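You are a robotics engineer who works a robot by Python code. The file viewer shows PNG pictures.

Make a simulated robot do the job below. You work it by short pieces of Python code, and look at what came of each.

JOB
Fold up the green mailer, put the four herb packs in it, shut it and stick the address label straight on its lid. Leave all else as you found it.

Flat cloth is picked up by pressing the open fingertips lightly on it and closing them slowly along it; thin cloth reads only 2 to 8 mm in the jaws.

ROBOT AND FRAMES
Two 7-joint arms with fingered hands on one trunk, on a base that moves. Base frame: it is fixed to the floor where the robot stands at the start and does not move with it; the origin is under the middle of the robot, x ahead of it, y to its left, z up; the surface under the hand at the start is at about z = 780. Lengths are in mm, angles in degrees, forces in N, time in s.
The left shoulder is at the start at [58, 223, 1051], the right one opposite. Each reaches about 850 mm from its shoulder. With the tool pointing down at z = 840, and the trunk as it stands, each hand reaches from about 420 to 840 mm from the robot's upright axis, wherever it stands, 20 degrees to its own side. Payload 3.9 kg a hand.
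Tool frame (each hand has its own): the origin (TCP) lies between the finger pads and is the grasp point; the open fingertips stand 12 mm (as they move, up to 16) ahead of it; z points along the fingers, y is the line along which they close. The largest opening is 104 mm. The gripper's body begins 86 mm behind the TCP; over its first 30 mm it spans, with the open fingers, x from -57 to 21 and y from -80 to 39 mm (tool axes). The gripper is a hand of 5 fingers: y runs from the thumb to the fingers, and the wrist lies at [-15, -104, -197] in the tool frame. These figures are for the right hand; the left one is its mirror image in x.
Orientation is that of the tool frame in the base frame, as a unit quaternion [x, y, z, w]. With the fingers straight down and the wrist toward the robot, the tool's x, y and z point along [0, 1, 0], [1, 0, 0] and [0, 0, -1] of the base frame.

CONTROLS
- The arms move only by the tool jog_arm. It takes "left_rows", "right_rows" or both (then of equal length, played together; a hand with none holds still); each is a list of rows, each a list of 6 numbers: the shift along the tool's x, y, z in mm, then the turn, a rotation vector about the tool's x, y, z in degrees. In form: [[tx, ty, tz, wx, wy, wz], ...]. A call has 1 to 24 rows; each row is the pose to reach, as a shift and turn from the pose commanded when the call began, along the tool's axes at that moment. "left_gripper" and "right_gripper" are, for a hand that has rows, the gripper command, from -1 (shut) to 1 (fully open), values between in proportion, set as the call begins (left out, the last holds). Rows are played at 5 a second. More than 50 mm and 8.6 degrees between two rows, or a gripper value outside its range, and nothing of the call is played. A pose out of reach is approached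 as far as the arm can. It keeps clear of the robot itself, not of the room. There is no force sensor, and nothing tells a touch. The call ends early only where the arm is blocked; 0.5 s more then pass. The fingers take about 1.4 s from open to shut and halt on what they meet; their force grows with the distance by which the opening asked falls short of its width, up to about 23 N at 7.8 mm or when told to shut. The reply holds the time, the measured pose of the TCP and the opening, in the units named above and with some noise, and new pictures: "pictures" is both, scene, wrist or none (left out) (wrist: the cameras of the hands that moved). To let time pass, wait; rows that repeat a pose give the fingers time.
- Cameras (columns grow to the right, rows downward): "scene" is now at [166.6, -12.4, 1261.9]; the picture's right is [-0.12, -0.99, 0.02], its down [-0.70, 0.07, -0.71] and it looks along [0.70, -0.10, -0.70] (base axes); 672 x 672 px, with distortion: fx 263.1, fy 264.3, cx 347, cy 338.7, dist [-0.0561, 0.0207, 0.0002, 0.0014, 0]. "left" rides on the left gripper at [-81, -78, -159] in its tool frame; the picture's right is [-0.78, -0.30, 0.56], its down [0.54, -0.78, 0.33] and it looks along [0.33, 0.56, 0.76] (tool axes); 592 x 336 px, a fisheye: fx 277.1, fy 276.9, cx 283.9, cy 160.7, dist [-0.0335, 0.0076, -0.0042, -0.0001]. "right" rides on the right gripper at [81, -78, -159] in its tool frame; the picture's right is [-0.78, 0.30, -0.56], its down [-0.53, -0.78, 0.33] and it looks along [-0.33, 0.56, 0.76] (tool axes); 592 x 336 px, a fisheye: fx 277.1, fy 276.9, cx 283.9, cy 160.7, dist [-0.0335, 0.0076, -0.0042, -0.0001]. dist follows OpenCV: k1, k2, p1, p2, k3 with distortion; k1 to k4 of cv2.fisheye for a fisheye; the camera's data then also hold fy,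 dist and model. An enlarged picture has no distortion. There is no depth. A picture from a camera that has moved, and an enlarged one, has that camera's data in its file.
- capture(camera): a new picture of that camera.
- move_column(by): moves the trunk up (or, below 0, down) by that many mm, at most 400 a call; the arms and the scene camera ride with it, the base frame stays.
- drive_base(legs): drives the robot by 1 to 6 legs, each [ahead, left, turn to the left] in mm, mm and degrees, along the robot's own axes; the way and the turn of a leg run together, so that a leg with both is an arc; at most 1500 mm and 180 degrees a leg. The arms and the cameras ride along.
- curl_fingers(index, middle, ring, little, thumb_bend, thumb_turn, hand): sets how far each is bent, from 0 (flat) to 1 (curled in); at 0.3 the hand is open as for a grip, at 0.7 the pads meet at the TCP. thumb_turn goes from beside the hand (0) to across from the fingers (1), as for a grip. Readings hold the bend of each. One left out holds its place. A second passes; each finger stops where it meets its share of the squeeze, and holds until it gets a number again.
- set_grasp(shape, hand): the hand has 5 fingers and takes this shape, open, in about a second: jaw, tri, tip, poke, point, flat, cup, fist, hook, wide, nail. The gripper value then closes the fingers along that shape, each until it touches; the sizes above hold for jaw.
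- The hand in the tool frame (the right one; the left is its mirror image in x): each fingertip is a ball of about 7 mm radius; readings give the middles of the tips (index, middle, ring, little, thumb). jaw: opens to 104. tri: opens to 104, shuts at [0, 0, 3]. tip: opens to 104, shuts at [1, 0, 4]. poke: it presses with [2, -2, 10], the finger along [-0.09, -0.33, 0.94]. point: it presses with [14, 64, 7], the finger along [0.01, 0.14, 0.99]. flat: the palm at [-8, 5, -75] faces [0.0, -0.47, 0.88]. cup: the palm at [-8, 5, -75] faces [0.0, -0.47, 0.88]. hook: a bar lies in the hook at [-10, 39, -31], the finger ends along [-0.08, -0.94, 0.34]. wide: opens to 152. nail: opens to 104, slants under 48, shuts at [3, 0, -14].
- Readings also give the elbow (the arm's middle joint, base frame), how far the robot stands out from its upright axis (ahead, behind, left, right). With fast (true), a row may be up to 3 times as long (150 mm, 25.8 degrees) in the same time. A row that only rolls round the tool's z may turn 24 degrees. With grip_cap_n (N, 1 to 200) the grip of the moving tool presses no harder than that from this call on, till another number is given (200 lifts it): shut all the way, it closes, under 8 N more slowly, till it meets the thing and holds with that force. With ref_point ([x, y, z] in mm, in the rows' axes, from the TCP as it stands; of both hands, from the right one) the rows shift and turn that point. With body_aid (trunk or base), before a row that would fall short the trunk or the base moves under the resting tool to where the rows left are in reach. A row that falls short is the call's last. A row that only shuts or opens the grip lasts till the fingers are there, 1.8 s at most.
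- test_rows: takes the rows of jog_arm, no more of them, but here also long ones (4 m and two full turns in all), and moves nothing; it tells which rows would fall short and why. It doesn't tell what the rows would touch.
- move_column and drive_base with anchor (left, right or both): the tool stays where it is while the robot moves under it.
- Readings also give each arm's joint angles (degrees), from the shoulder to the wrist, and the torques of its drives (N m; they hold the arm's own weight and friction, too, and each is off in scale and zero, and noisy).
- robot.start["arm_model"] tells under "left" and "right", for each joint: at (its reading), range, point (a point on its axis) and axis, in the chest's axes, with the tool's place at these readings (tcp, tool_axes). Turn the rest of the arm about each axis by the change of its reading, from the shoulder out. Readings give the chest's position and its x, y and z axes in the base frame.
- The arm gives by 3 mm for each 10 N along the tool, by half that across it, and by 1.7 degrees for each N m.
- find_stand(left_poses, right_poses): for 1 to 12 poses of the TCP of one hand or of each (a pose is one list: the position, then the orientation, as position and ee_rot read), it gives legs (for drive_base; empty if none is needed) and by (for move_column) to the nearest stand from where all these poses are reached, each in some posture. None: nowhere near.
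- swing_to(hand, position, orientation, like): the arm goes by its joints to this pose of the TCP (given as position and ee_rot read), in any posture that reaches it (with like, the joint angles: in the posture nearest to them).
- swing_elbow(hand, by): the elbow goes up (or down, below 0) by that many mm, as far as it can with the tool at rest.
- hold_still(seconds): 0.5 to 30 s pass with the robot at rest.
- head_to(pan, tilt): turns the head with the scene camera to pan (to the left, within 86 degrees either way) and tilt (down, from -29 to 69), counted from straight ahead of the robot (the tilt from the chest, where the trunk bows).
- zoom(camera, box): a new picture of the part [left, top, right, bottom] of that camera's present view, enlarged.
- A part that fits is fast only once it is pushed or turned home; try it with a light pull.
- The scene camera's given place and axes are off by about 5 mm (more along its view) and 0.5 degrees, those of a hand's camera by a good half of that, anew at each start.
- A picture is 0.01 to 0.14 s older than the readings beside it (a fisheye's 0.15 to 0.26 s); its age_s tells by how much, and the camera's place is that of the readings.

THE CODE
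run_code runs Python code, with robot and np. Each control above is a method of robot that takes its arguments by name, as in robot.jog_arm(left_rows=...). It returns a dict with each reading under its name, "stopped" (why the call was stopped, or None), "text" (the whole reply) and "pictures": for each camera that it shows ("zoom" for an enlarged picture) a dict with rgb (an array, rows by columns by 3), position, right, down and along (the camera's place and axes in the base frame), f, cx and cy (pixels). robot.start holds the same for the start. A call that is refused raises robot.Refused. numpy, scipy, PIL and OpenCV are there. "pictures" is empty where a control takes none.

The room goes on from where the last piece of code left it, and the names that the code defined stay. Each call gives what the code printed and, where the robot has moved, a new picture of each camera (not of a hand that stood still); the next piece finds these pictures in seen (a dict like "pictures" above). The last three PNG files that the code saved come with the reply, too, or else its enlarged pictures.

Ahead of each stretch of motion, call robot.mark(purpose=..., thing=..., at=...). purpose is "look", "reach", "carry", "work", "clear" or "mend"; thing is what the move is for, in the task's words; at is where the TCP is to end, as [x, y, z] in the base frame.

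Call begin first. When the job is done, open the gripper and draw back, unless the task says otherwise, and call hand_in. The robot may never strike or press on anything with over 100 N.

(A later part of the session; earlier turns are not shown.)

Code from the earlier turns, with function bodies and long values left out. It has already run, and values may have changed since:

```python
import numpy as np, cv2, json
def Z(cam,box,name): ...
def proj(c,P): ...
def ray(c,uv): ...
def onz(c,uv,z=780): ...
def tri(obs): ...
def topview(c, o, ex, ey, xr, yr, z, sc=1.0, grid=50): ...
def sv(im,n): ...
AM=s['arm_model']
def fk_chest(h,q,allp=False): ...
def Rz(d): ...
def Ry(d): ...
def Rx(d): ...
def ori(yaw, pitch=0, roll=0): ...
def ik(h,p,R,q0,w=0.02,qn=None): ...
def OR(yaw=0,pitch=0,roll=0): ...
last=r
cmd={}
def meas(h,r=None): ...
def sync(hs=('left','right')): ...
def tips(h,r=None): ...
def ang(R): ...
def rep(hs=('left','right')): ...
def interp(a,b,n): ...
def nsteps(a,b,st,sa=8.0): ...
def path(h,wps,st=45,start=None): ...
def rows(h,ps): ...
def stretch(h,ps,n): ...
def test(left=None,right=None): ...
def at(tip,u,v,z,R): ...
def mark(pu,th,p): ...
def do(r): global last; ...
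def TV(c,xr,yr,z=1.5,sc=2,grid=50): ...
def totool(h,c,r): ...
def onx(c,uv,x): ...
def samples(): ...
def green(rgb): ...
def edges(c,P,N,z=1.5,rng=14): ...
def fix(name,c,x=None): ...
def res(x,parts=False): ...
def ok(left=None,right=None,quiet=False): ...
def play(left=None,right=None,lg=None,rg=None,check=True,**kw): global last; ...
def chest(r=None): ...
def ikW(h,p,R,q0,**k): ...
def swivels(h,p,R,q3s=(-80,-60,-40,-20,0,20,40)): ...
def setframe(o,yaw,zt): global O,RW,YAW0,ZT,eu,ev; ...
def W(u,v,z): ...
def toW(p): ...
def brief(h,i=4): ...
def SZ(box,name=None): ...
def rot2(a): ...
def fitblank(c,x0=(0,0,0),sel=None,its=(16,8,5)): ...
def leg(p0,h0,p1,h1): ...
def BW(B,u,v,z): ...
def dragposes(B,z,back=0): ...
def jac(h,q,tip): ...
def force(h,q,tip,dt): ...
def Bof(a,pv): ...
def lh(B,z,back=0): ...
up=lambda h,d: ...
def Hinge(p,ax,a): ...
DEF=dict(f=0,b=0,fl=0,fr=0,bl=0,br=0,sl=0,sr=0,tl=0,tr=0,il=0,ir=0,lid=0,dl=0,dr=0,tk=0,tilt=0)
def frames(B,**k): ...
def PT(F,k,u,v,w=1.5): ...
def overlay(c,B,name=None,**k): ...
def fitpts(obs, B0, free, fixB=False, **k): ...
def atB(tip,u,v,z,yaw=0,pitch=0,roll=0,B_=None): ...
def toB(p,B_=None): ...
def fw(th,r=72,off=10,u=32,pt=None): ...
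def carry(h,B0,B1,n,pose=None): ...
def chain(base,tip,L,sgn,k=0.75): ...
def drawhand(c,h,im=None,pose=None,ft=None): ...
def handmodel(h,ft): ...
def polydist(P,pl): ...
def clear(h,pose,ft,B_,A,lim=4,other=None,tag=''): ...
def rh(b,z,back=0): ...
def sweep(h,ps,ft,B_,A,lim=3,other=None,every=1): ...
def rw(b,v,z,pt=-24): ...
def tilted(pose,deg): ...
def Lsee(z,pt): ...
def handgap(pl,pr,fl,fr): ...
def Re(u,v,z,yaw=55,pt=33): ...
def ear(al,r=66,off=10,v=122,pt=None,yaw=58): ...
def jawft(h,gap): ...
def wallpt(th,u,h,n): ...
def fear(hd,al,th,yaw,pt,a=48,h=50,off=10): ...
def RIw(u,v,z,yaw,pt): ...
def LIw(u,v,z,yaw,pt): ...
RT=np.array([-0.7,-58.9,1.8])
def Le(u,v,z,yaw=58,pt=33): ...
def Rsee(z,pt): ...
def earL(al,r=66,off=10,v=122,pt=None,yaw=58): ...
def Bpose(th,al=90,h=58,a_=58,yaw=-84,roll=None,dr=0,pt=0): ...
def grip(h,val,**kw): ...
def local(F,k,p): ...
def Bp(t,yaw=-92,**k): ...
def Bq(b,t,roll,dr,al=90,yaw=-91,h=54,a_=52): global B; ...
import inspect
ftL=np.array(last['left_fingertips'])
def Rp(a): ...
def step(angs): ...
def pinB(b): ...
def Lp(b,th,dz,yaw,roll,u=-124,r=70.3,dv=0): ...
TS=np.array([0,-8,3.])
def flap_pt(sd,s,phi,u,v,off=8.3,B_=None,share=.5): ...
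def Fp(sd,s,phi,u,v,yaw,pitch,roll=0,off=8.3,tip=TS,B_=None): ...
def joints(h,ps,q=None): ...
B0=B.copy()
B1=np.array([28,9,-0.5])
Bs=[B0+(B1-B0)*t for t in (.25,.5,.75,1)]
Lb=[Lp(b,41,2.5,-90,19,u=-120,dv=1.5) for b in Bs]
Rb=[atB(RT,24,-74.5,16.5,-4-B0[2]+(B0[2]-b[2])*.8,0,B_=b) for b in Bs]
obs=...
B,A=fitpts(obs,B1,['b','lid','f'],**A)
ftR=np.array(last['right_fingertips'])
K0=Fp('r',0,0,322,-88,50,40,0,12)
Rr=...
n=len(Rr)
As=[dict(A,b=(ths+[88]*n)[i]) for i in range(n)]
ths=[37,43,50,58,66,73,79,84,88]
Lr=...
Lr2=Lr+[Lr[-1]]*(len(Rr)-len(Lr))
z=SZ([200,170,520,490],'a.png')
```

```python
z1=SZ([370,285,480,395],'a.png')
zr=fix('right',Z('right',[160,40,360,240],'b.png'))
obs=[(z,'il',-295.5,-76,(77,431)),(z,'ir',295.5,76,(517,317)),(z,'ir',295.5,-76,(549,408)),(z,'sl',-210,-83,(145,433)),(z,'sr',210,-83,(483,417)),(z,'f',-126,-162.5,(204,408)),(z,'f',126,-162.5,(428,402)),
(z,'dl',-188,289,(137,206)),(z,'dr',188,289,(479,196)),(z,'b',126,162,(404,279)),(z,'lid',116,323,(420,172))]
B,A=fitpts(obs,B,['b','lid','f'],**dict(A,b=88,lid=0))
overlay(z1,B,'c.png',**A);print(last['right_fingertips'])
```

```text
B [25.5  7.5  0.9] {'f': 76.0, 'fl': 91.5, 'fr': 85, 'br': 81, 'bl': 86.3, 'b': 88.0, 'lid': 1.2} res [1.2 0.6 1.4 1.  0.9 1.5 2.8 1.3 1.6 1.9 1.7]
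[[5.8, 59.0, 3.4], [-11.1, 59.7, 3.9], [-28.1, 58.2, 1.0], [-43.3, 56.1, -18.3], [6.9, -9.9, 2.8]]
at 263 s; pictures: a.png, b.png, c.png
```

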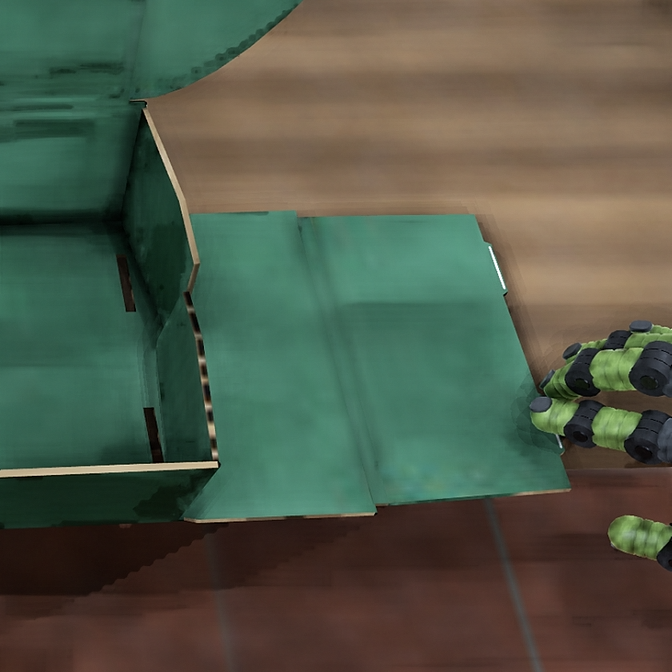

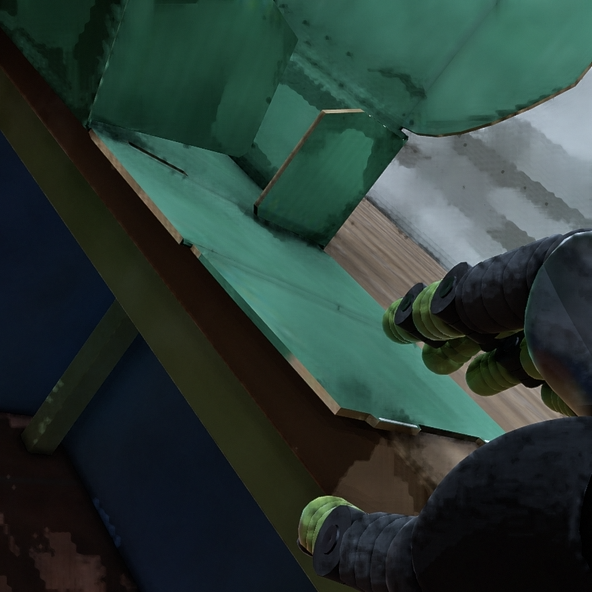

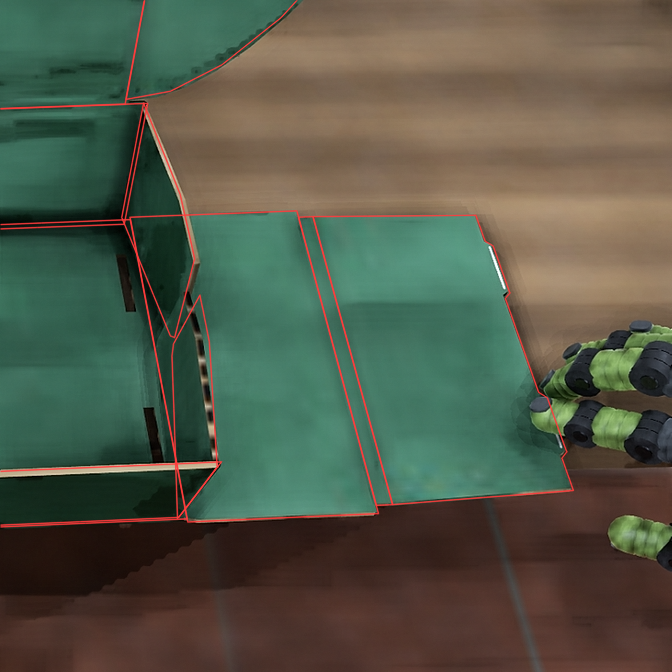

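```python
TS=np.array([6.9,-9.9,2.8]);ftC=np.array(last['right_fingertips'])
K=[(0,0,281,-63,50,40,11.5),(5,0,281,-63,50,40,8.3),(15,0,281,-62,50,40,8.3),(27,0,281,-60,52,40,8.3),(39,0,281,-58,53,39,8.3),(51,0,281,-56,55,38,8.3),(63,0,281,-54,56,36,8.3),(74,0,281,-52,58,34,8.3),(83,0,281,-51,59,32,8.3),(90,0,281,-50,60,30,8.3)]
P1=[Fp('r',s,ph,u,v,y,p,0,o,tip=TS) for s,ph,u,v,y,p,o in K]
A1=[dict(A,sr=k[0],br=90,fr=90) for k in K]
pre=path('right',[P1[0]],st=25)
sweep('right',pre,ftC,B,A,lim=6);sweep('right',P1[1:],ftC,B,A1[1:],lim=2)
mark('work','mailer right side wall',P1[-1][0])
play(right=pre+P1[1:])
brief('left');brief('right');print(pinB(B))
z=SZ([260,230,480,450],'a.png'); overlay(z,B,'b.png',**A1[-1])
```

```text
0 [327. -56.  -4.] thumbT-ir:5
1 [307. -42.  -3.] thumbD-ir:1 thumbP-ir:1 thumbT-ir:3
0 [308. -42.  13.] thumbD-ir:-1 thumbP-ir:-0 thumbT-ir:-0
1 [305. -41.  40.] thumbT-ir:0 thumbD-ir:1
2 [295. -40.  70.] thumbT-ir:-0
3 [279. -38.  98.] thumbT-ir:-0
4 [257. -36. 122.] thumbT-ir:0
5 [231. -34. 141.] thumbT-ir:0
6 [204. -32. 153.] thumbT-ir:-0
7 [181. -32. 159.] thumbT-ir:-0
8 [162. -31. 161.] thumbT-ir:0
left err [0.9 1.  5.6] tip [-102.4   38.3   52.3] ypr [-88.6   0.2  36.8] [11.55, 6.04, 3.44, 1.7, 0.08, 0.06, 0.1] [-0.5, -5.2, 0.9]
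right err [-0.6  1.7 -2. ] tip [169.5 -35.7 150.4] ypr [60.8 30.2 -0. ] [10.6, 0.56, 7.84, 0.52, 0.39, -0.54, 0.0] [1.7, -13.0, 2.3]
[-122.3   34.4   50.9]
at 266 s; pictures: scene, right, a.png, b.png
```

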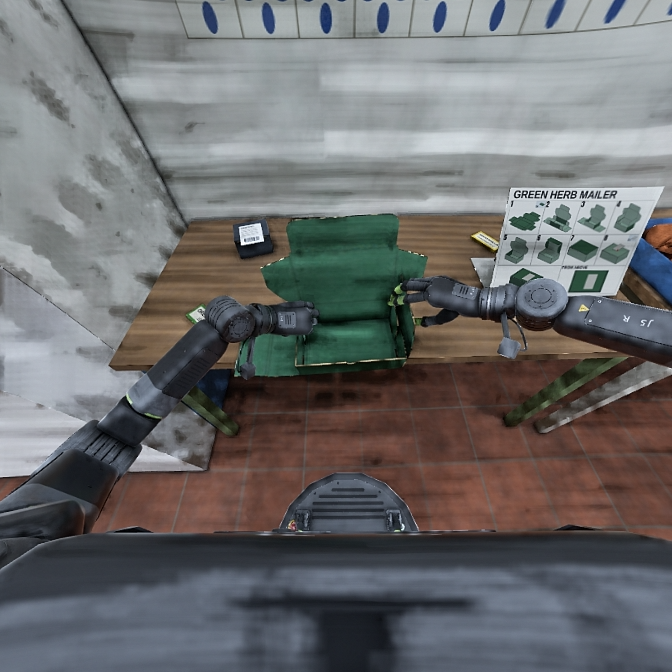

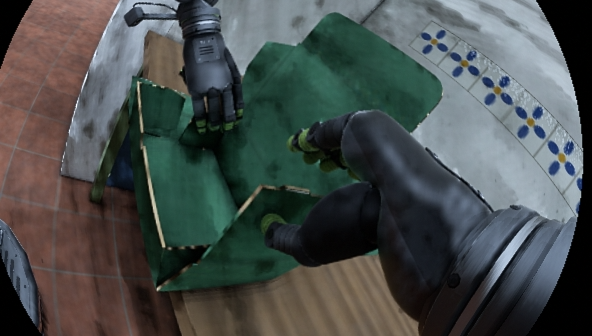

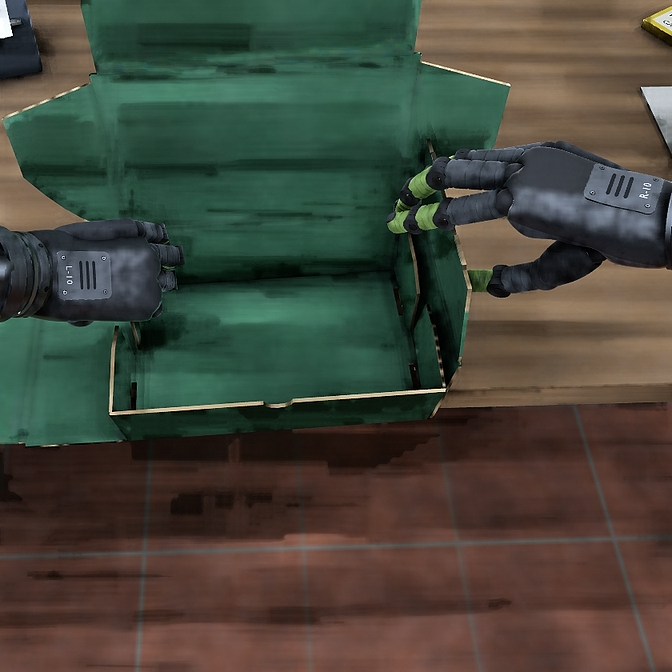

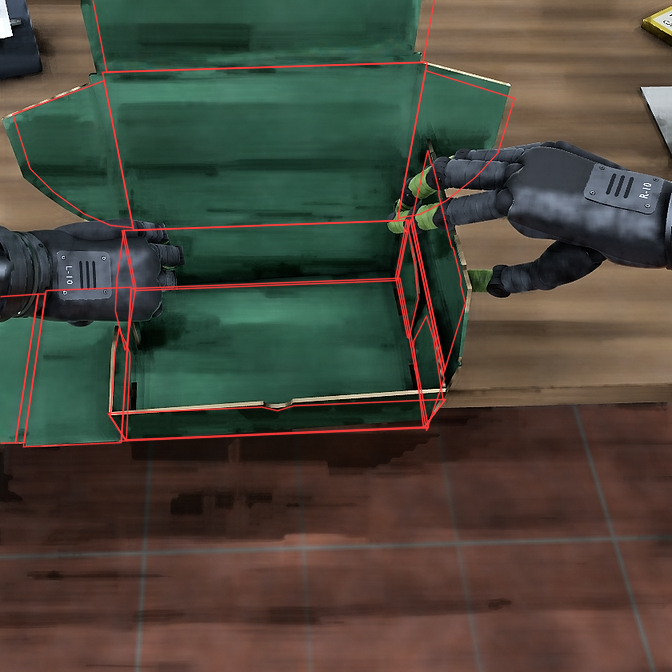

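```python
z1=SZ([370,265,480,375],'a.png')
zr=fix('right',Z('right',[130,130,330,330],'b.png'))
zl=fix('left',Z('left',[130,0,330,200],'c.png'))
```

```text
at 266 s; pictures: a.png, b.png, c.png
```

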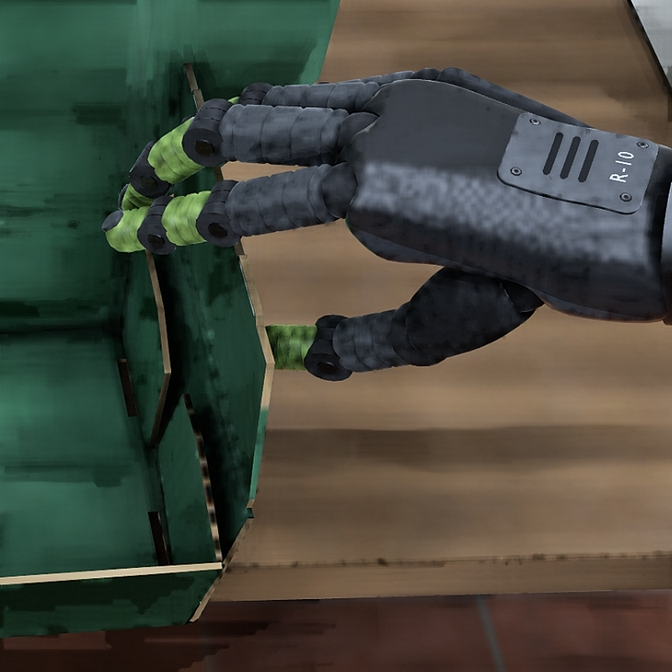

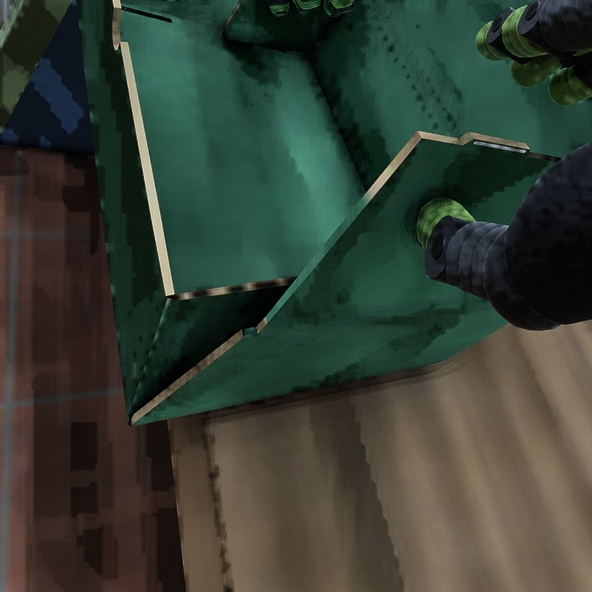

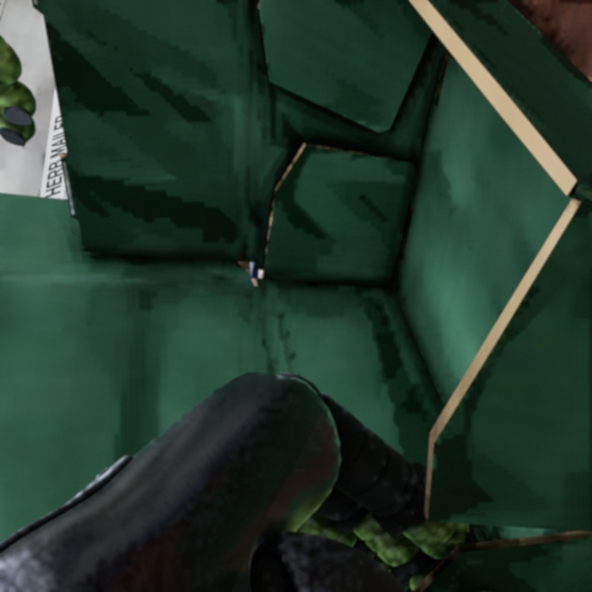

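```python
obs=[(zr,'sr',129,-83,(131,423)),(zr,'sr',210,-83,(242,329)),(zr,'ir',295.5,-76,(418,131)),(zr,'f',126,-162.5,(173,295)),
(z1,'ir',295.5,-76,(270,366)),(z1,'sr',210,-83,(247,518)),(z1,'f',126,-162.5,(220,565)),(z1,'ir',295.5,76,(184,64)),
(z,'f',-126,-162.5,(112,412)),(z,'dr',188,289,(510,85)),(z,'dl',-188,289,(3,119)),(z,'sl',-210,-83,(22,447)),(z,'lid',116,323,(421,53)),
(zl,'ir',295.5,76,(85,250)),(zl,'b',126,162,(263,282)),(zl,'base',126,81.5,(398,287))]
B,A=fitpts(obs,B,['b','lid','f','sr','tr','ir'],**dict(A,sr=80,tr=7,ir=7))
print(toB(tips('right')),flap_pt('r',A['sr'],A['tr']+A['ir'],281,-50))
```

```text
B [23.7 14.9  2.5] {'f': 74.3, 'fl': 91.5, 'fr': 85, 'br': 81, 'bl': 86.3, 'b': 91.4, 'lid': -3.1, 'sr': 84.8, 'tr': 7.8, 'ir': -1.1} res [ 0.9  1.9 29.8 19.7  1.3 13.2  0.8  3.2  2.2  4.7  4.   2.2  1.9 14.8  8.2 10. ]
[[ 87.8 -27.4 185.6]
 [ 96.  -12.6 185.6]
 [107.2   0.4 187.3]
 [125.    7.3 202.9]
 [143.4 -56.9 150.4]] [170.5 -28.7 153.4]
at 266 s; pictures: none, as the robot has not moved
```

```python
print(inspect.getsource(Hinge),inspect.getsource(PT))
DEF['tv']=0;DEF['dz']=0
def frames(B,**k):
    a=dict(DEF);a.update(k)
    T0=np.eye(4);T0[:2,:2]=rot2(B[2]);T0[:2,3]=B[:2];T0[2,3]=a['dz']
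    if a['tilt']: T0=Hinge((0,a.get('ve',-36)),(1,0,0),a['tilt'])@T0
    if a['tv']>0: T0=T0@Hinge((-129,0),(0,-1,0),a['tv'])
    if a['tv']<0: T0=T0@Hinge((129,0),(0,-1,0),a['tv'])
    F={'base':T0}
    F['f']=T0@Hinge((0,-81.5),(-1,0,0),a['f']);F['b']=T0@Hinge((0,81.5),(1,0,0),a['b'])
    F['lid']=F['b']@Hinge((0,162),(1,0,0),a['lid']);F['tk']=F['lid']@Hinge((0,323),(1,0,0),a['tk'])
    for s_,sg in (('l',-1),('r',1)):
        ax=(0,-sg,0)
        F['f'+s_]=F['f']@Hinge((126*sg,0),ax,a['f'+s_]);F['b'+s_]=F['b']@Hinge((126*sg,0),ax,a['b'+s_])
        F['s'+s_]=T0@Hinge((129*sg,0),ax,a['s'+s_]);F['t'+s_]=F['s'+s_]@Hinge((210*sg,0),ax,a['t'+s_]);F['i'+s_]=F['t'+s_]@Hinge((217*sg,0),ax,a['i'+s_])
        F['d'+s_]=F['lid']@Hinge((116*sg,0),ax,a['d'+s_])
    return F
B2,A2=fitpts(obs,B,['b','lid','f','sr','tr','tv','sl'],**dict(A,sr=80,tr=7,ir=5,tv=2))
overlay(zr,B2,'a.png',**A2);overlay(z1,B2,'b.png',**A2);overlay(zl,B2,'c.png',**A2)
```

```text
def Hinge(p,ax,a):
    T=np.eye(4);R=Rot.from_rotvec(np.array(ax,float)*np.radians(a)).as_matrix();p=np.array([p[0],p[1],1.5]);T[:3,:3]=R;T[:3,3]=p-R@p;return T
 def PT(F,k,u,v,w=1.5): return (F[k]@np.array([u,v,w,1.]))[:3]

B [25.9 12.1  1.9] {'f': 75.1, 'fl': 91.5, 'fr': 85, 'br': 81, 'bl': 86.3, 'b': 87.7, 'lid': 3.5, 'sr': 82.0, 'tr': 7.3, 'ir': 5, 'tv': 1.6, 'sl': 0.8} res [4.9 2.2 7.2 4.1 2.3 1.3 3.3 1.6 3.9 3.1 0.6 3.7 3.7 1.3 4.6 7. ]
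at 266 s; pictures: a.png, b.png, c.png
```

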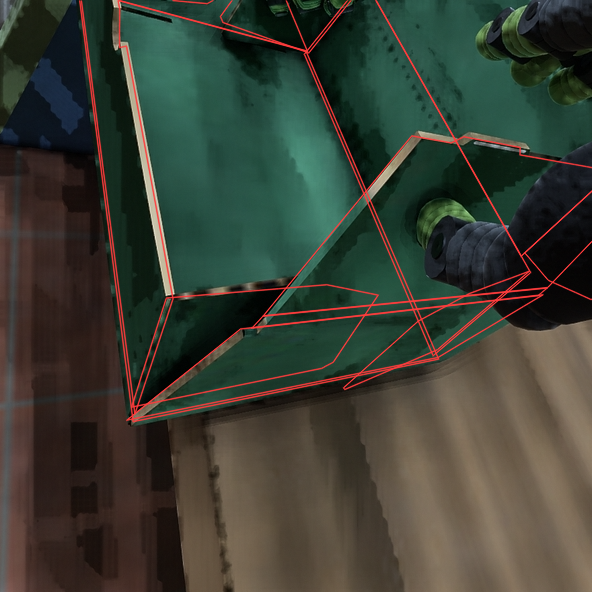

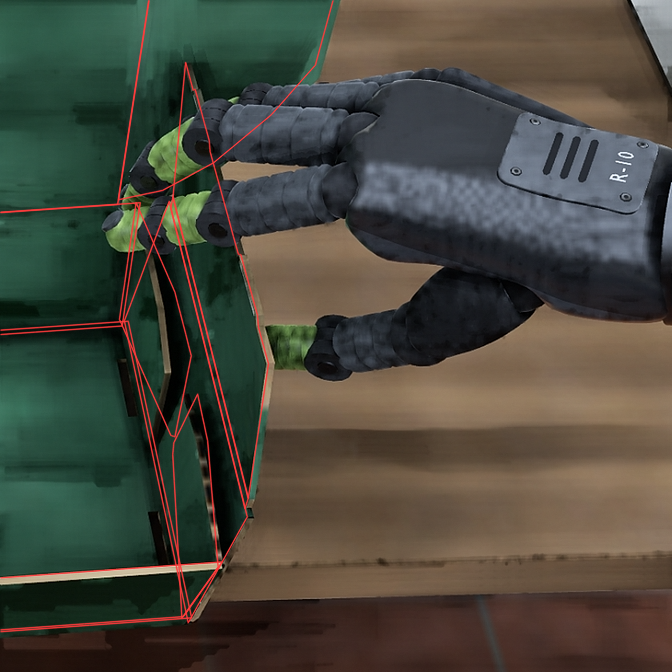

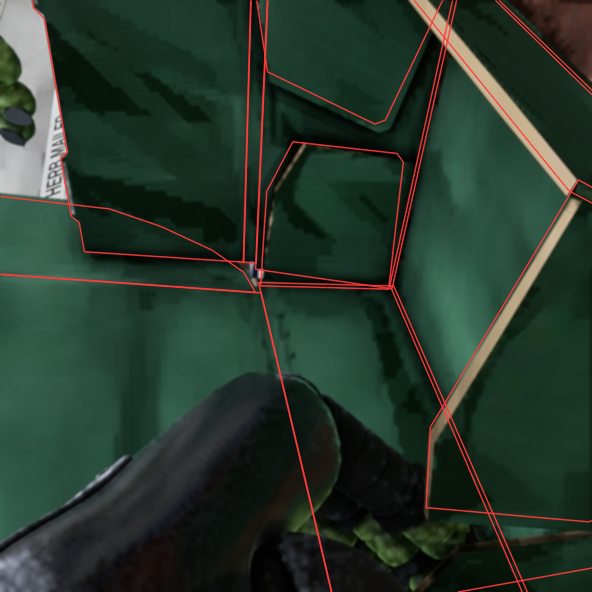

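```python
B,A=B2,dict(A2);print(last['right_bend'])
TS=np.array([2,-13,2.3]);ftC=np.array(last['right_fingertips'])
K=[(90,14,280,-48,66,28),(91,30,279,-45,71,23),(91,46,279,-42,75,18),(91,62,279,-40,78,13),(91,78,278,-38,80,9),(91,94,277,-37,80,5),(90,110,276,-36,80,2)]
P1=[Fp('r',s,ph,u,v,y,p,0,tip=TS) for s,ph,u,v,y,p in K]
A1=[dict(A,sr=k[0],tr=k[1]/2,ir=k[1]/2,br=90,fr=90,tv=0) for k in K]
sweep('right',P1,ftC,B,A1,lim=5);print(handgap(None,P1,ftL,ftC))
mark('work','mailer right inner wall',P1[-1][0])
play(right=P1[:3])
brief('left');brief('right');print(pinB(B))
z=SZ([260,230,480,450],'a.png'); overlay(z,B,'b.png',**A1[2])
```

```text
[0.3, 0.3, 0.3, 0.32, 0.66, 1.0]
0 [141. -26. 161.] thumbT-ir:0
1 [119. -24. 155.] thumbT-ir:0
2 [102. -23. 145.] thumbT-ir:0
3 [ 89. -21. 130.] thumbT-ir:0
4 [ 80. -20. 113.] thumbT-ir:0
5 [ 77. -19.  95.] thumbT-ir:-0 thumbD-ir:4
6 [ 79. -18.  78.] thumbT-ir:-0 thumbD-ir:2
(67, 'ringP', 'middleM')
left err [0.5 2.4 4. ] tip [-102.8   39.8   50.7] ypr [-88.6   0.2  36.8] [10.94, 5.57, 3.53, 1.92, 0.09, -0.01, 0.13] [-0.5, -5.2, 0.9]
right err [-0.8  2.5 -1.2] tip [108.5 -24.8 138.1] ypr [77.1 17.6 -0. ] [13.78, 0.08, 7.15, -0.53, 0.35, -0.8, 0.09] [3.1, -9.0, 2.6]
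[-122.5   33.5   49.3]
at 267 s; pictures: scene, right, a.png, b.png
```

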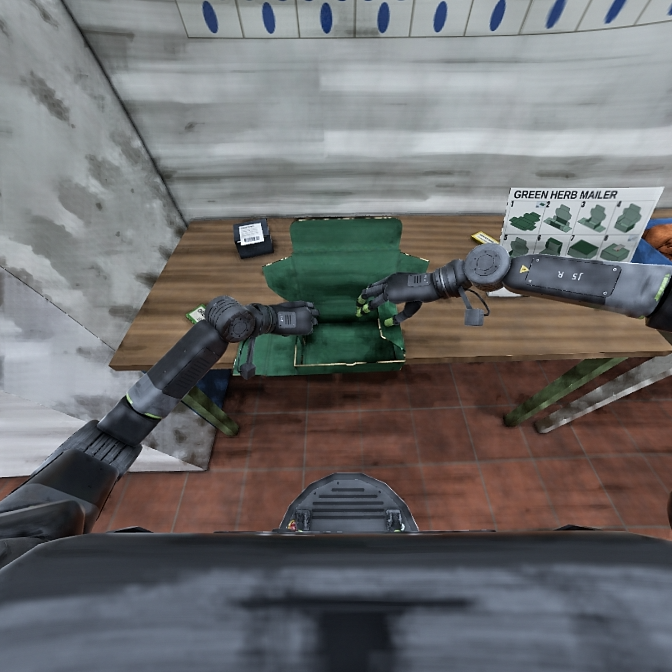

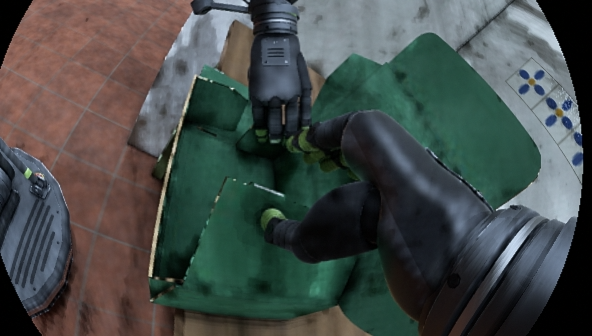

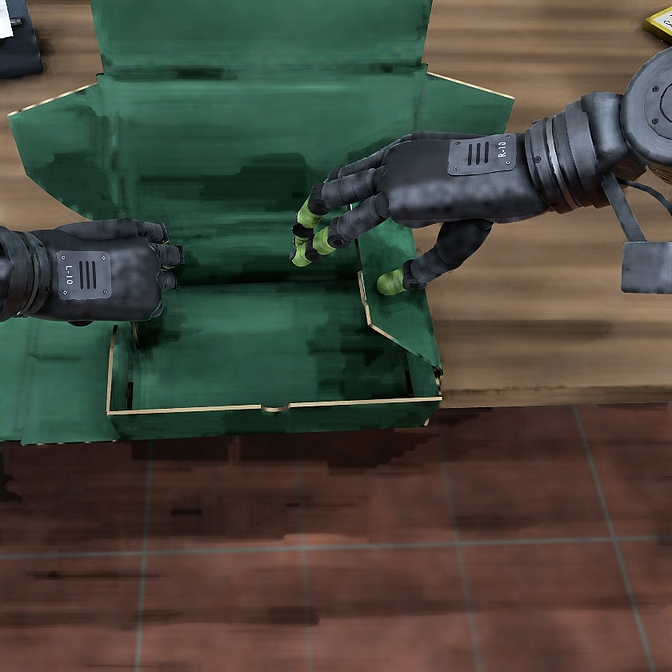

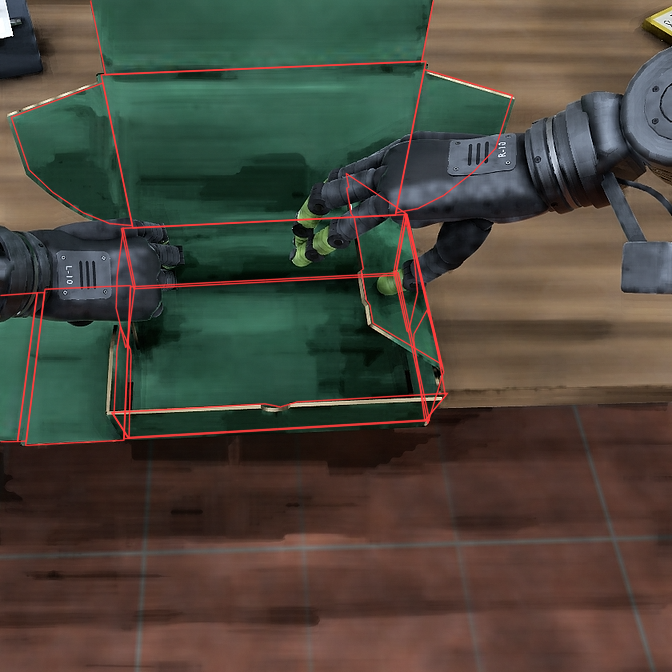

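```python
play(right=P1[3:])
brief('left');brief('right');print(pinB(B))
z=SZ([260,230,480,450],'a.png'); overlay(z,B,'b.png',**A1[-1])
zr=fix('right',Z('right',[110,100,346,336],'c.png'))
```

```text
left err [0.3 2.2 3.9] tip [-103.4   39.7   51. ] ypr [-88.5   0.4  36.9] [11.08, 5.53, 3.0, 2.56, 0.3, -0.3, 0.24] [-0.1, -5.5, 0.7]
right err [-0.2  3.1  7.1] tip [ 81.9 -20.5  86.6] ypr [81.6  2.1  0.2] [9.55, -1.48, 1.37, -0.77, -0.37, -0.11, -0.1] [5.0, -3.8, -1.3]
[-122.8   33.3   49.2]
at 268 s; pictures: scene, right, a.png, b.png, c.png
```

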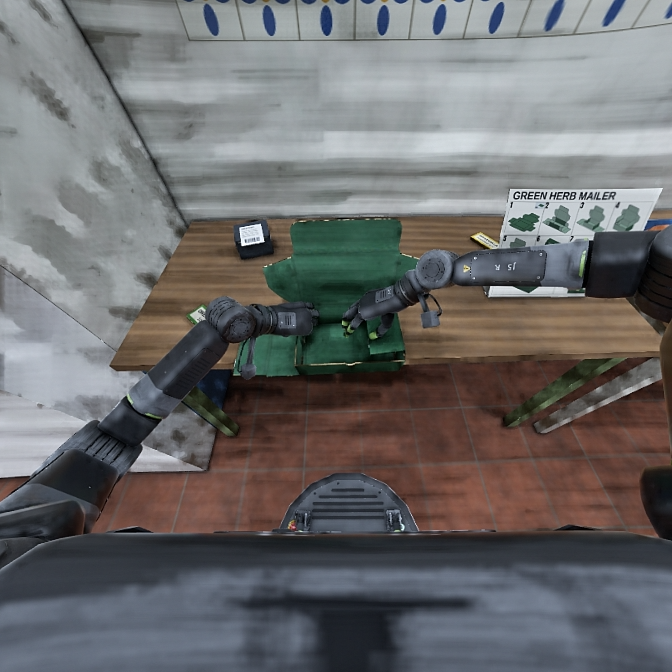

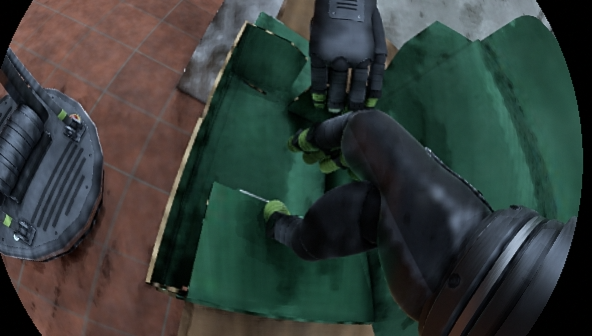

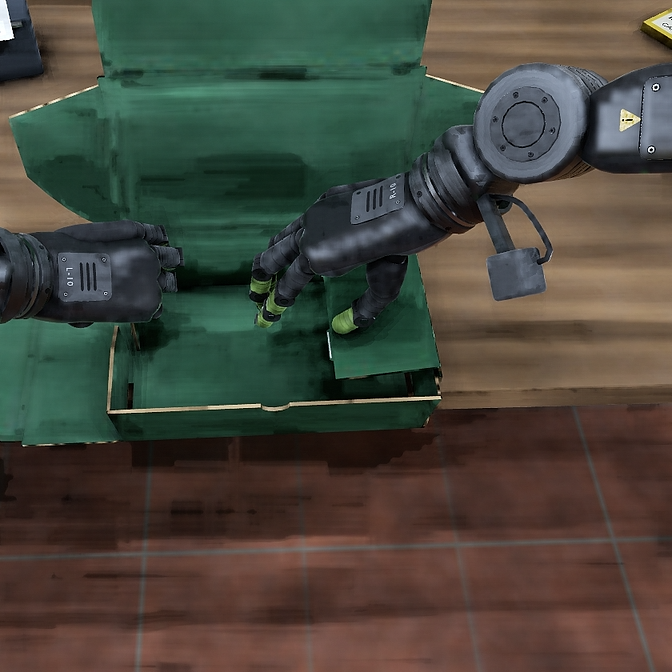

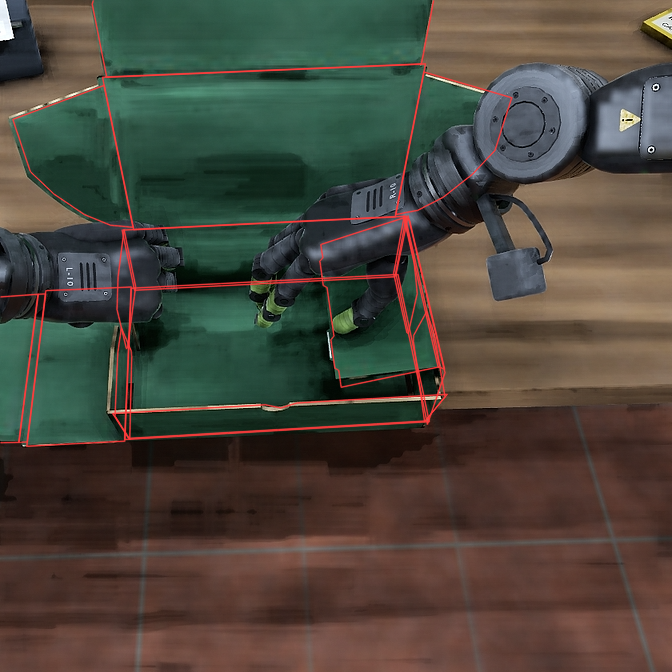

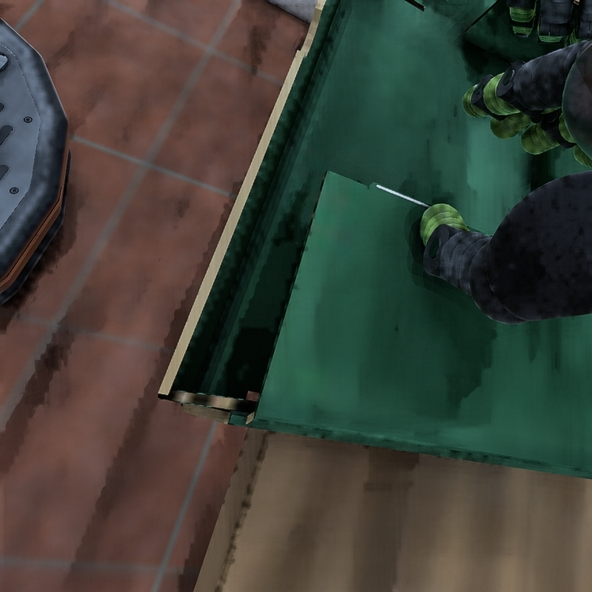

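```python
z1=SZ([375,320,425,370],'a.png')
zr=fix('right',Z('right',[135,255,215,335],'b.png'))
zl=fix('left',Z('left',[170,0,310,140],'c.png'));rep()
```

```text
t 268.3 stopped None
left tcp [-97.9  39.5  51.6] ypr [-88.5   0.4  36.9] err [0.3 2.2 3.9] gap 0.0 bend [0.68, 0.7, 0.57, 0.55, 0.74, 1.0]
   tips [[-91.1, 38.4, 43.7], [-92.0, 50.4, 56.0], [-74.2, 61.7, 68.6], [-70.2, 67.4, 87.0], [-103.4, 39.7, 51.0]]
   q [31.0, 35.4, -37.9, 104.9, 53.4, -54.4, -60.4] elb [-390.9 -300.8  159.5] tq [11.08, 5.53, 3.0, 2.56, 0.3, -0.3, 0.24]
right tcp [ 78.8 -15.   85.4] ypr [81.6  2.1  0.2] err [-0.2  3.1  7.1] gap 47.1 bend [0.3, 0.3, 0.3, 0.32, 0.67, 1.0]
   tips [[19.5, -12.0, 84.2], [21.3, 4.8, 83.6], [25.4, 21.4, 86.4], [30.4, 36.1, 105.6], [81.9, -20.5, 86.6]]
   q [98.7, 33.0, -120.0, 93.0, -53.3, 31.4, 131.2] elb [ 402.6 -183.3  412. ] tq [9.55, -1.48, 1.37, -0.77, -0.37, -0.11, -0.1]
at 268 s; pictures: a.png, b.png, c.png
```

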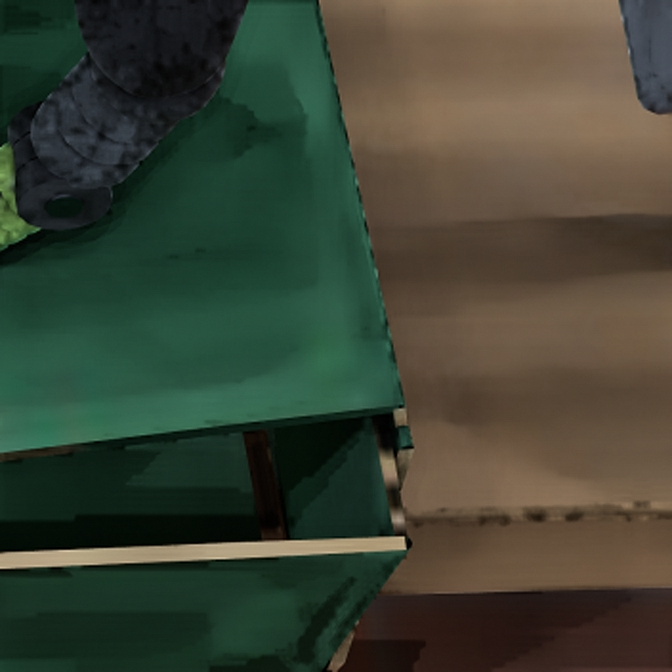

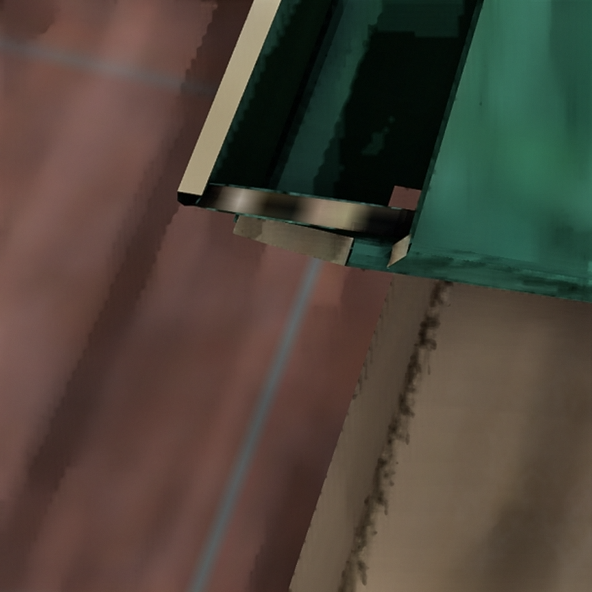

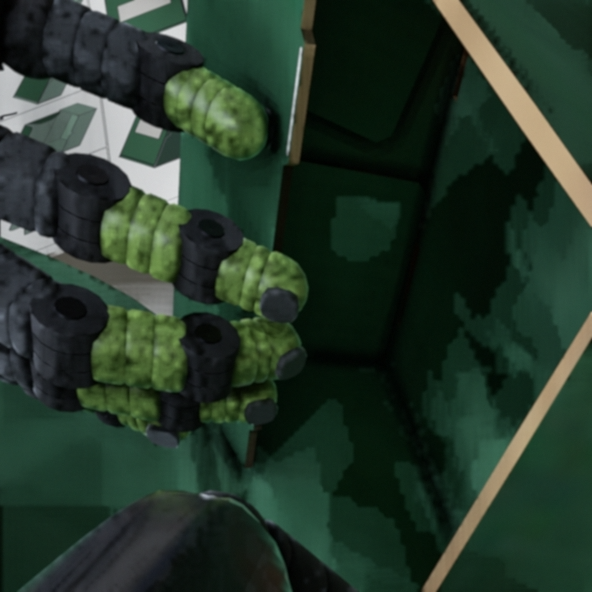

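```python
obs=[(z,'f',-126,-162.5,(108,412)),(z,'f',126,-162.5,(441,398)),(z,'dl',-188,289,(10,117)),(z,'sl',-210,-83,(21,445)),(z,'lid',116,323,(426,66)),(z,'lid',-116,323,(97,77)),(z,'ir',295.5,-76,(336,379)),(z1,'f',126,-162.5,(405,543)),(z1,'sr',210,-83,(400,447)),(z1,'ir',217,-79,(398,413))]
B,A=fitpts(obs,B,['b','lid','f','sr','tr','ir'],**dict(A,sr=90,tr=15,ir=80,tv=0,sl=0))
ftC=np.array([[5.8,59,3.4],[-11.1,59.7,3.9],[-28.1,58.2,1],[-43.3,56.1,-18.3],[5,-10,2.8]]);TS=ftC[4]
rel=[atB(TS,60,-34,104,80,6),atB(TS,80,-38,133,76,17),atB(TS,130,-46,146,68,28),atB(TS,192,-56,142,58,32)]
turn=[atB(TS,235,-70,160,35,25),atB(TS,250,-80,165,-20,5),atB(TS,250,-85,150,-75,-20),atB(TS,245,-88,118,-110,-35)]
ps=path('right',[p+(22,) for p in rel]+turn,st=40)
print(len(ps),ok(right=ps))
Arel=dict(A,sr=50,tr=8,ir=45,br=88,fr=90)
sweep('right',ps[8:],ftC,B,Arel,lim=12)
key=[atB(TS,110,-95,80,-112,-35,0),atB(TS,115,-62,72,-92,-35,0),atB(TS,110,-62,45,-90,0,0),atB(TS,110,-62,35,-90,8,0)]
print(ok(right=ps+path('right',key,start=ps[-1])))
joints('right',ps[::4]+key);print(handgap(None,ps+path('right',key,start=ps[-1]),ftL,ftC))
```

```text
B [22.4 10.9  0.9] {'f': 75.3, 'fl': 91.5, 'fr': 85, 'br': 81, 'bl': 86.3, 'b': 87.2, 'lid': 4.3, 'sr': 89.8, 'tr': 20.1, 'ir': 80.5, 'tv': 0, 'sl': 0} res [2.8 0.5 0.5 0.7 3.3 1.9 0.3 0.6 0.8 0.7]
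right right hand would fall short: row 23, 24 (row 23: joint 7 at its end (1 is at the shoulder); short by 2.0 mm and 40.0 degrees; another posture of the arm reaches the last pose; with body_aid the robot looks for a place from which the rows are in reach)
35 False
0 [191. -31. 151.] thumbT-ir:-6 thumbD-ir:1
right right hand would fall short: row 17, 18, 19, 20, 21 (row 17: joint 7 at its end (1 is at the shoulder); short by 2.0 mm and 40.0 degrees; another posture of the arm reaches the last pose; with body_aid the robot looks for a place from which the rows are in reach)
False
[ 77. -17.  93.] [77.0, 39.0, -87.0, 94.0, -79.0, 48.0, 142.0] 0.0 29.7
[113. -21. 143.] [80.0, 53.0, -92.0, 102.0, -57.0, 33.0, 127.0] 0.0 41.8
[191. -31. 151.] [66.0, 69.0, -81.0, 108.0, -41.0, 25.0, 110.0] 0.0 35.9
[246. -43. 162.] [12.0, 65.0, -15.0, 121.0, -100.0, 36.0, 165.0] 0.1 7.1
[267. -50. 167.] [15.0, 9.0, 16.0, 132.0, -148.0, 95.0, 168.0] 0.0 4.5
[279. -56. 168.] [20.0, 1.0, 20.0, 134.0, -164.0, 106.0, 172.0] 47.1 0.0
[283. -63. 161.] [20.0, -9.0, 36.0, 135.0, -164.0, 107.0, 172.0] 118.1 0.0
[285. -70. 152.] [22.0, -23.0, 55.0, 138.0, -164.0, 104.0, 172.0] 180.7 0.0
[280. -77. 128.] [35.0, -23.0, 80.0, 132.0, -164.0, 114.0, 172.0] 226.5 0.0
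[141. -91.  77.] [69.0, -23.0, 147.0, 132.0, -164.0, 113.0, 150.0] 273.8 0.0
[148. -54.  69.] [74.0, -23.0, 147.0, 117.0, -164.0, 95.0, 127.0] 274.9 0.0
[143. -54.  48.] [73.0, -23.0, 126.0, 2.0, -164.0, -110.0, 114.0] 115.5 0.0
[143. -54.  39.] [71.0, -23.0, 121.0, 2.0, -164.0, -111.0, 117.0] 108.7 0.0
(66, 'ringP', 'middleM')
at 268 s; pictures: scene
```

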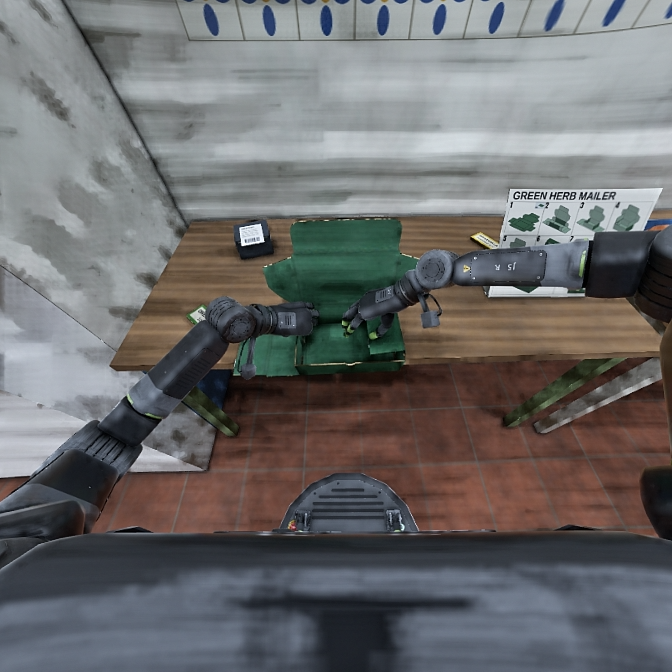

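```python
rng=np.random.default_rng(0)
def sols(h,p,n=25):
    rg=np.array(AM[h]['range']);out=[]
    for i in range(n):
        q0=rg[:,0]+(rg[:,1]-rg[:,0])*rng.uniform(.15,.85,7)
        q,e,m,pts=ikW(h,p[0],p[1],q0)
        if e<1 and not any(np.abs(q-o[0]).max()<15 for o in out): out.append((q,m,pts))
    for q,m,pts in sorted(out,key=lambda o:-o[1])[:4]: print('   ',q.round().tolist(),round(m),'elb',pts[3].round())
for p in [turn[-1]]+key: print(toW(p[0]).round(),ang(p[1]));sols('right',p)
```

```text
[276. -81. 115.] [-109.1  -35.     0. ]
    [88.0, 63.0, -96.0, 115.0, -96.0, 84.0, -20.0] 29 elb [ 518. -308.  379.]
    [-52.0, 132.0, 31.0, 115.0, -80.0, 56.0, -21.0] 14 elb [ 473. -279.  512.]
    [-51.0, 133.0, 30.0, 115.0, 101.0, -55.0, 159.0] 13 elb [ 470. -278.  515.]
    [83.0, 63.0, -90.0, 115.0, 82.0, -87.0, 160.0] 12 elb [ 518. -310.  366.]
[141. -91.  77.] [-111.1  -35.     0. ]
    [87.0, 41.0, -102.0, 116.0, -100.0, 80.0, 5.0] 28 elb [ 440. -214.  366.]
    [46.0, 33.0, -51.0, 116.0, 57.0, -114.0, 172.0] 0 elb [ 402. -267.  195.]
[148. -54.  69.] [-91.1 -35.    0. ]
    [86.0, 40.0, -101.0, 106.0, -99.0, 79.0, -23.0] 36 elb [ 435. -210.  361.]
    [75.0, 41.0, -87.0, 106.0, 75.0, -88.0, 155.0] 17 elb [ 437. -221.  316.]
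    [95.0, 38.0, -112.0, 106.0, 85.0, -72.0, 158.0] 14 elb [ 427. -202.  396.]
[143. -54.  48.] [-89.1  -0.    0. ]
    [96.0, 11.0, -123.0, 93.0, -95.0, 94.0, -11.0] 21 elb [ 287. -142.  405.]
    [93.0, 13.0, -118.0, 93.0, 82.0, -98.0, 169.0] 3 elb [ 297. -144.  387.]
[143. -54.  39.] [-89.1   8.    0. ]
    [95.0, 5.0, -126.0, 88.0, -94.0, 99.0, -10.0] 16 elb [ 251. -138.  395.]
    [92.0, 6.0, -123.0, 88.0, 83.0, -102.0, 170.0] 2 elb [ 259. -138.  382.]
at 268 s; pictures: none, as the robot has not moved
```

```python
turn=[atB(TS,235,-66,172,52,5),atB(TS,262,-72,178,25,-22),atB(TS,262,-80,165,-40,-33),atB(TS,250,-88,112,-112,-35)]
ps=path('right',[p+(22,) for p in rel]+turn,st=40)
print(len(ps),ok(right=ps),ok(right=ps+path('right',key,start=ps[-1])))
sweep('right',ps[9:],ftC,B,Arel,lim=15)
joints('right',ps[::3]+key)
```

```text
right right hand would fall short: row 12, 13, 14, 15, 16, 17, 18, 19, 20, 21, 22, 23, 24 (row 12: joint 6, 7 at its end (1 is at the shoulder); short by 10.0 mm and 13.0 degrees; another posture of the arm reaches the last pose; with body_aid the robot looks for a place from which the rows are in reach)
right right hand would fall short: row 9, 10, 11, 12, 13, 14, 15, 16, 17, 18, 21, 22, 23, 24 (row 9: joint 6, 7 at its end (1 is at the shoulder); short by 4.0 mm and 5.0 degrees; another posture of the arm reaches the last pose; with body_aid the robot looks for a place from which the rows are in reach)
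38 False False
0 [212. -34. 150.] thumbT-ir:14
[ 77. -17.  93.] [77.0, 39.0, -87.0, 94.0, -79.0, 48.0, 142.0] 0.0 29.7
[ 96. -19. 139.] [82.0, 49.0, -93.0, 100.0, -60.0, 36.0, 131.0] 0.0 40.8
[148. -26. 153.] [73.0, 61.0, -87.0, 105.0, -47.0, 29.0, 116.0] 0.0 38.7
[212. -34. 150.] [62.0, 72.0, -78.0, 109.0, -37.0, 24.0, 106.0] 0.0 35.0
[243. -40. 169.] [77.0, 72.0, -82.0, 112.0, -77.0, 40.0, 154.0] 0.0 17.5
[266. -43. 176.] [134.0, 55.0, -147.0, 111.0, -67.0, 33.0, 172.0] 2.4 0.0
[285. -45. 177.] [131.0, 45.0, -147.0, 96.0, -53.0, 49.0, 172.0] 37.3 0.0
[289. -50. 172.] [125.0, 45.0, -147.0, 86.0, -42.0, 54.0, 172.0] 81.4 0.0
[292. -55. 167.] [119.0, 47.0, -147.0, 78.0, -31.0, 57.0, 172.0] 127.5 0.0
[296. -60. 162.] [113.0, 53.0, -147.0, 76.0, -20.0, 53.0, 172.0] 173.3 0.0
[291. -67. 146.] [92.0, 62.0, -94.0, 107.0, 85.0, -86.0, 105.0] 0.0 28.5
[287. -73. 130.] [89.0, 63.0, -93.0, 111.0, 84.0, -86.0, 129.0] 0.0 28.7
[283. -79. 114.] [83.0, 64.0, -90.0, 114.0, 82.0, -86.0, 153.0] 0.0 18.8
[141. -91.  77.] [46.0, 33.0, -51.0, 116.0, 57.0, -114.0, 172.0] 0.1 0.0
[148. -54.  69.] [78.0, 41.0, -91.0, 106.0, 76.0, -85.0, 155.0] 0.0 16.6
[143. -54.  48.] [93.0, 13.0, -118.0, 93.0, 82.0, -98.0, 169.0] 0.0 3.1
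[143. -54.  39.] [92.0, 6.0, -123.0, 88.0, 83.0, -102.0, 170.0] 0.0 2.0
at 268 s; pictures: scene
```

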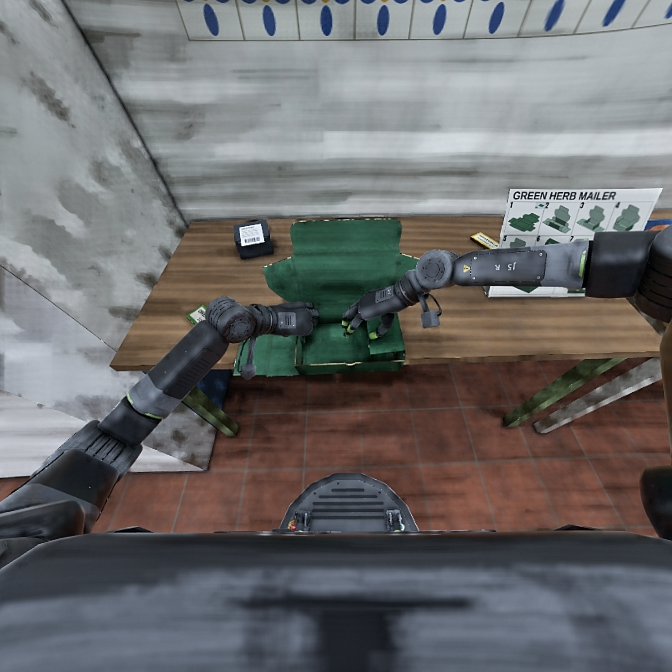

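```python
rel=[atB(TS,60,-34,104,80,6),atB(TS,80,-38,133,80,17),atB(TS,130,-46,148,80,26),atB(TS,190,-56,158,82,26)]
turn=[atB(TS,245,-70,178,92,5),atB(TS,275,-80,180,125,-22),atB(TS,270,-88,160,190,-33),atB(TS,250,-88,112,248,-35)]
ps=path('right',[p+(22,) for p in rel]+turn,st=40)
print(len(ps),ok(right=ps),ok(right=ps+path('right',key,start=ps[-1])))
sweep('right',ps[9:],ftC,B,Arel,lim=20)
q=joints('right',ps[::3]+key)
S,N=handmodel('right',ftC);P=np.vstack([toW(p[0]+S[:,:3]@p[1].T) for p in ps]);print(P.min(0),P.max(0))
```

```text
right right hand would fall short: row 21, 22, 23, 24 (row 21: joint 5, 7 at its end (1 is at the shoulder); short by 8.0 mm and 107.0 degrees; another posture of the arm reaches the last pose; with body_aid the robot looks for a place from which the rows are in reach)
36 True False
0 [206. -36. 165.] thumbT-ir:15
[ 77. -17.  93.] [77.0, 39.0, -87.0, 94.0, -79.0, 48.0, 142.0] 0.0 29.7
[ 95. -20. 139.] [79.0, 47.0, -89.0, 97.0, -59.0, 41.0, 126.0] 0.0 45.8
[146. -27. 155.] [70.0, 56.0, -79.0, 97.0, -45.0, 46.0, 110.0] 0.0 47.0
[206. -36. 165.] [68.0, 62.0, -74.0, 94.0, -41.0, 56.0, 103.0] 0.0 50.1
[258. -51. 182.] [85.0, 61.0, -84.0, 94.0, -55.0, 72.0, 111.0] 0.0 43.0
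[273. -59. 180.] [93.0, 58.0, -91.0, 96.0, -63.0, 80.0, 104.0] 0.0 35.0
[287. -67. 179.] [99.0, 55.0, -98.0, 102.0, -72.0, 85.0, 97.0] 0.0 29.8
[288. -72. 172.] [100.0, 56.0, -99.0, 107.0, -75.0, 87.0, 80.0] 0.0 28.4
[290. -78. 164.] [99.0, 58.0, -100.0, 112.0, -80.0, 87.0, 62.0] 0.0 27.6
[291. -83. 157.] [98.0, 61.0, -100.0, 117.0, -87.0, 88.0, 43.0] 0.0 26.8
[287. -83. 139.] [94.0, 62.0, -98.0, 118.0, -91.0, 87.0, 21.0] 0.0 26.5
[284. -82. 121.] [90.0, 63.0, -97.0, 117.0, -95.0, 85.0, -3.0] 0.0 27.5
[141. -91.  77.] [87.0, 41.0, -102.0, 116.0, -100.0, 80.0, 5.0] 0.0 28.2
[148. -54.  69.] [86.0, 40.0, -101.0, 106.0, -99.0, 79.0, -23.0] 0.0 36.1
[143. -54.  48.] [96.0, 11.0, -123.0, 93.0, -95.0, 94.0, -11.0] 0.0 20.8
[143. -54.  39.] [95.0, 5.0, -126.0, 88.0, -94.0, 99.0, -10.0] 0.0 16.4
[  14.9 -161.3   71.1] [386.6  35.5 400.5]
at 268 s; pictures: scene
```

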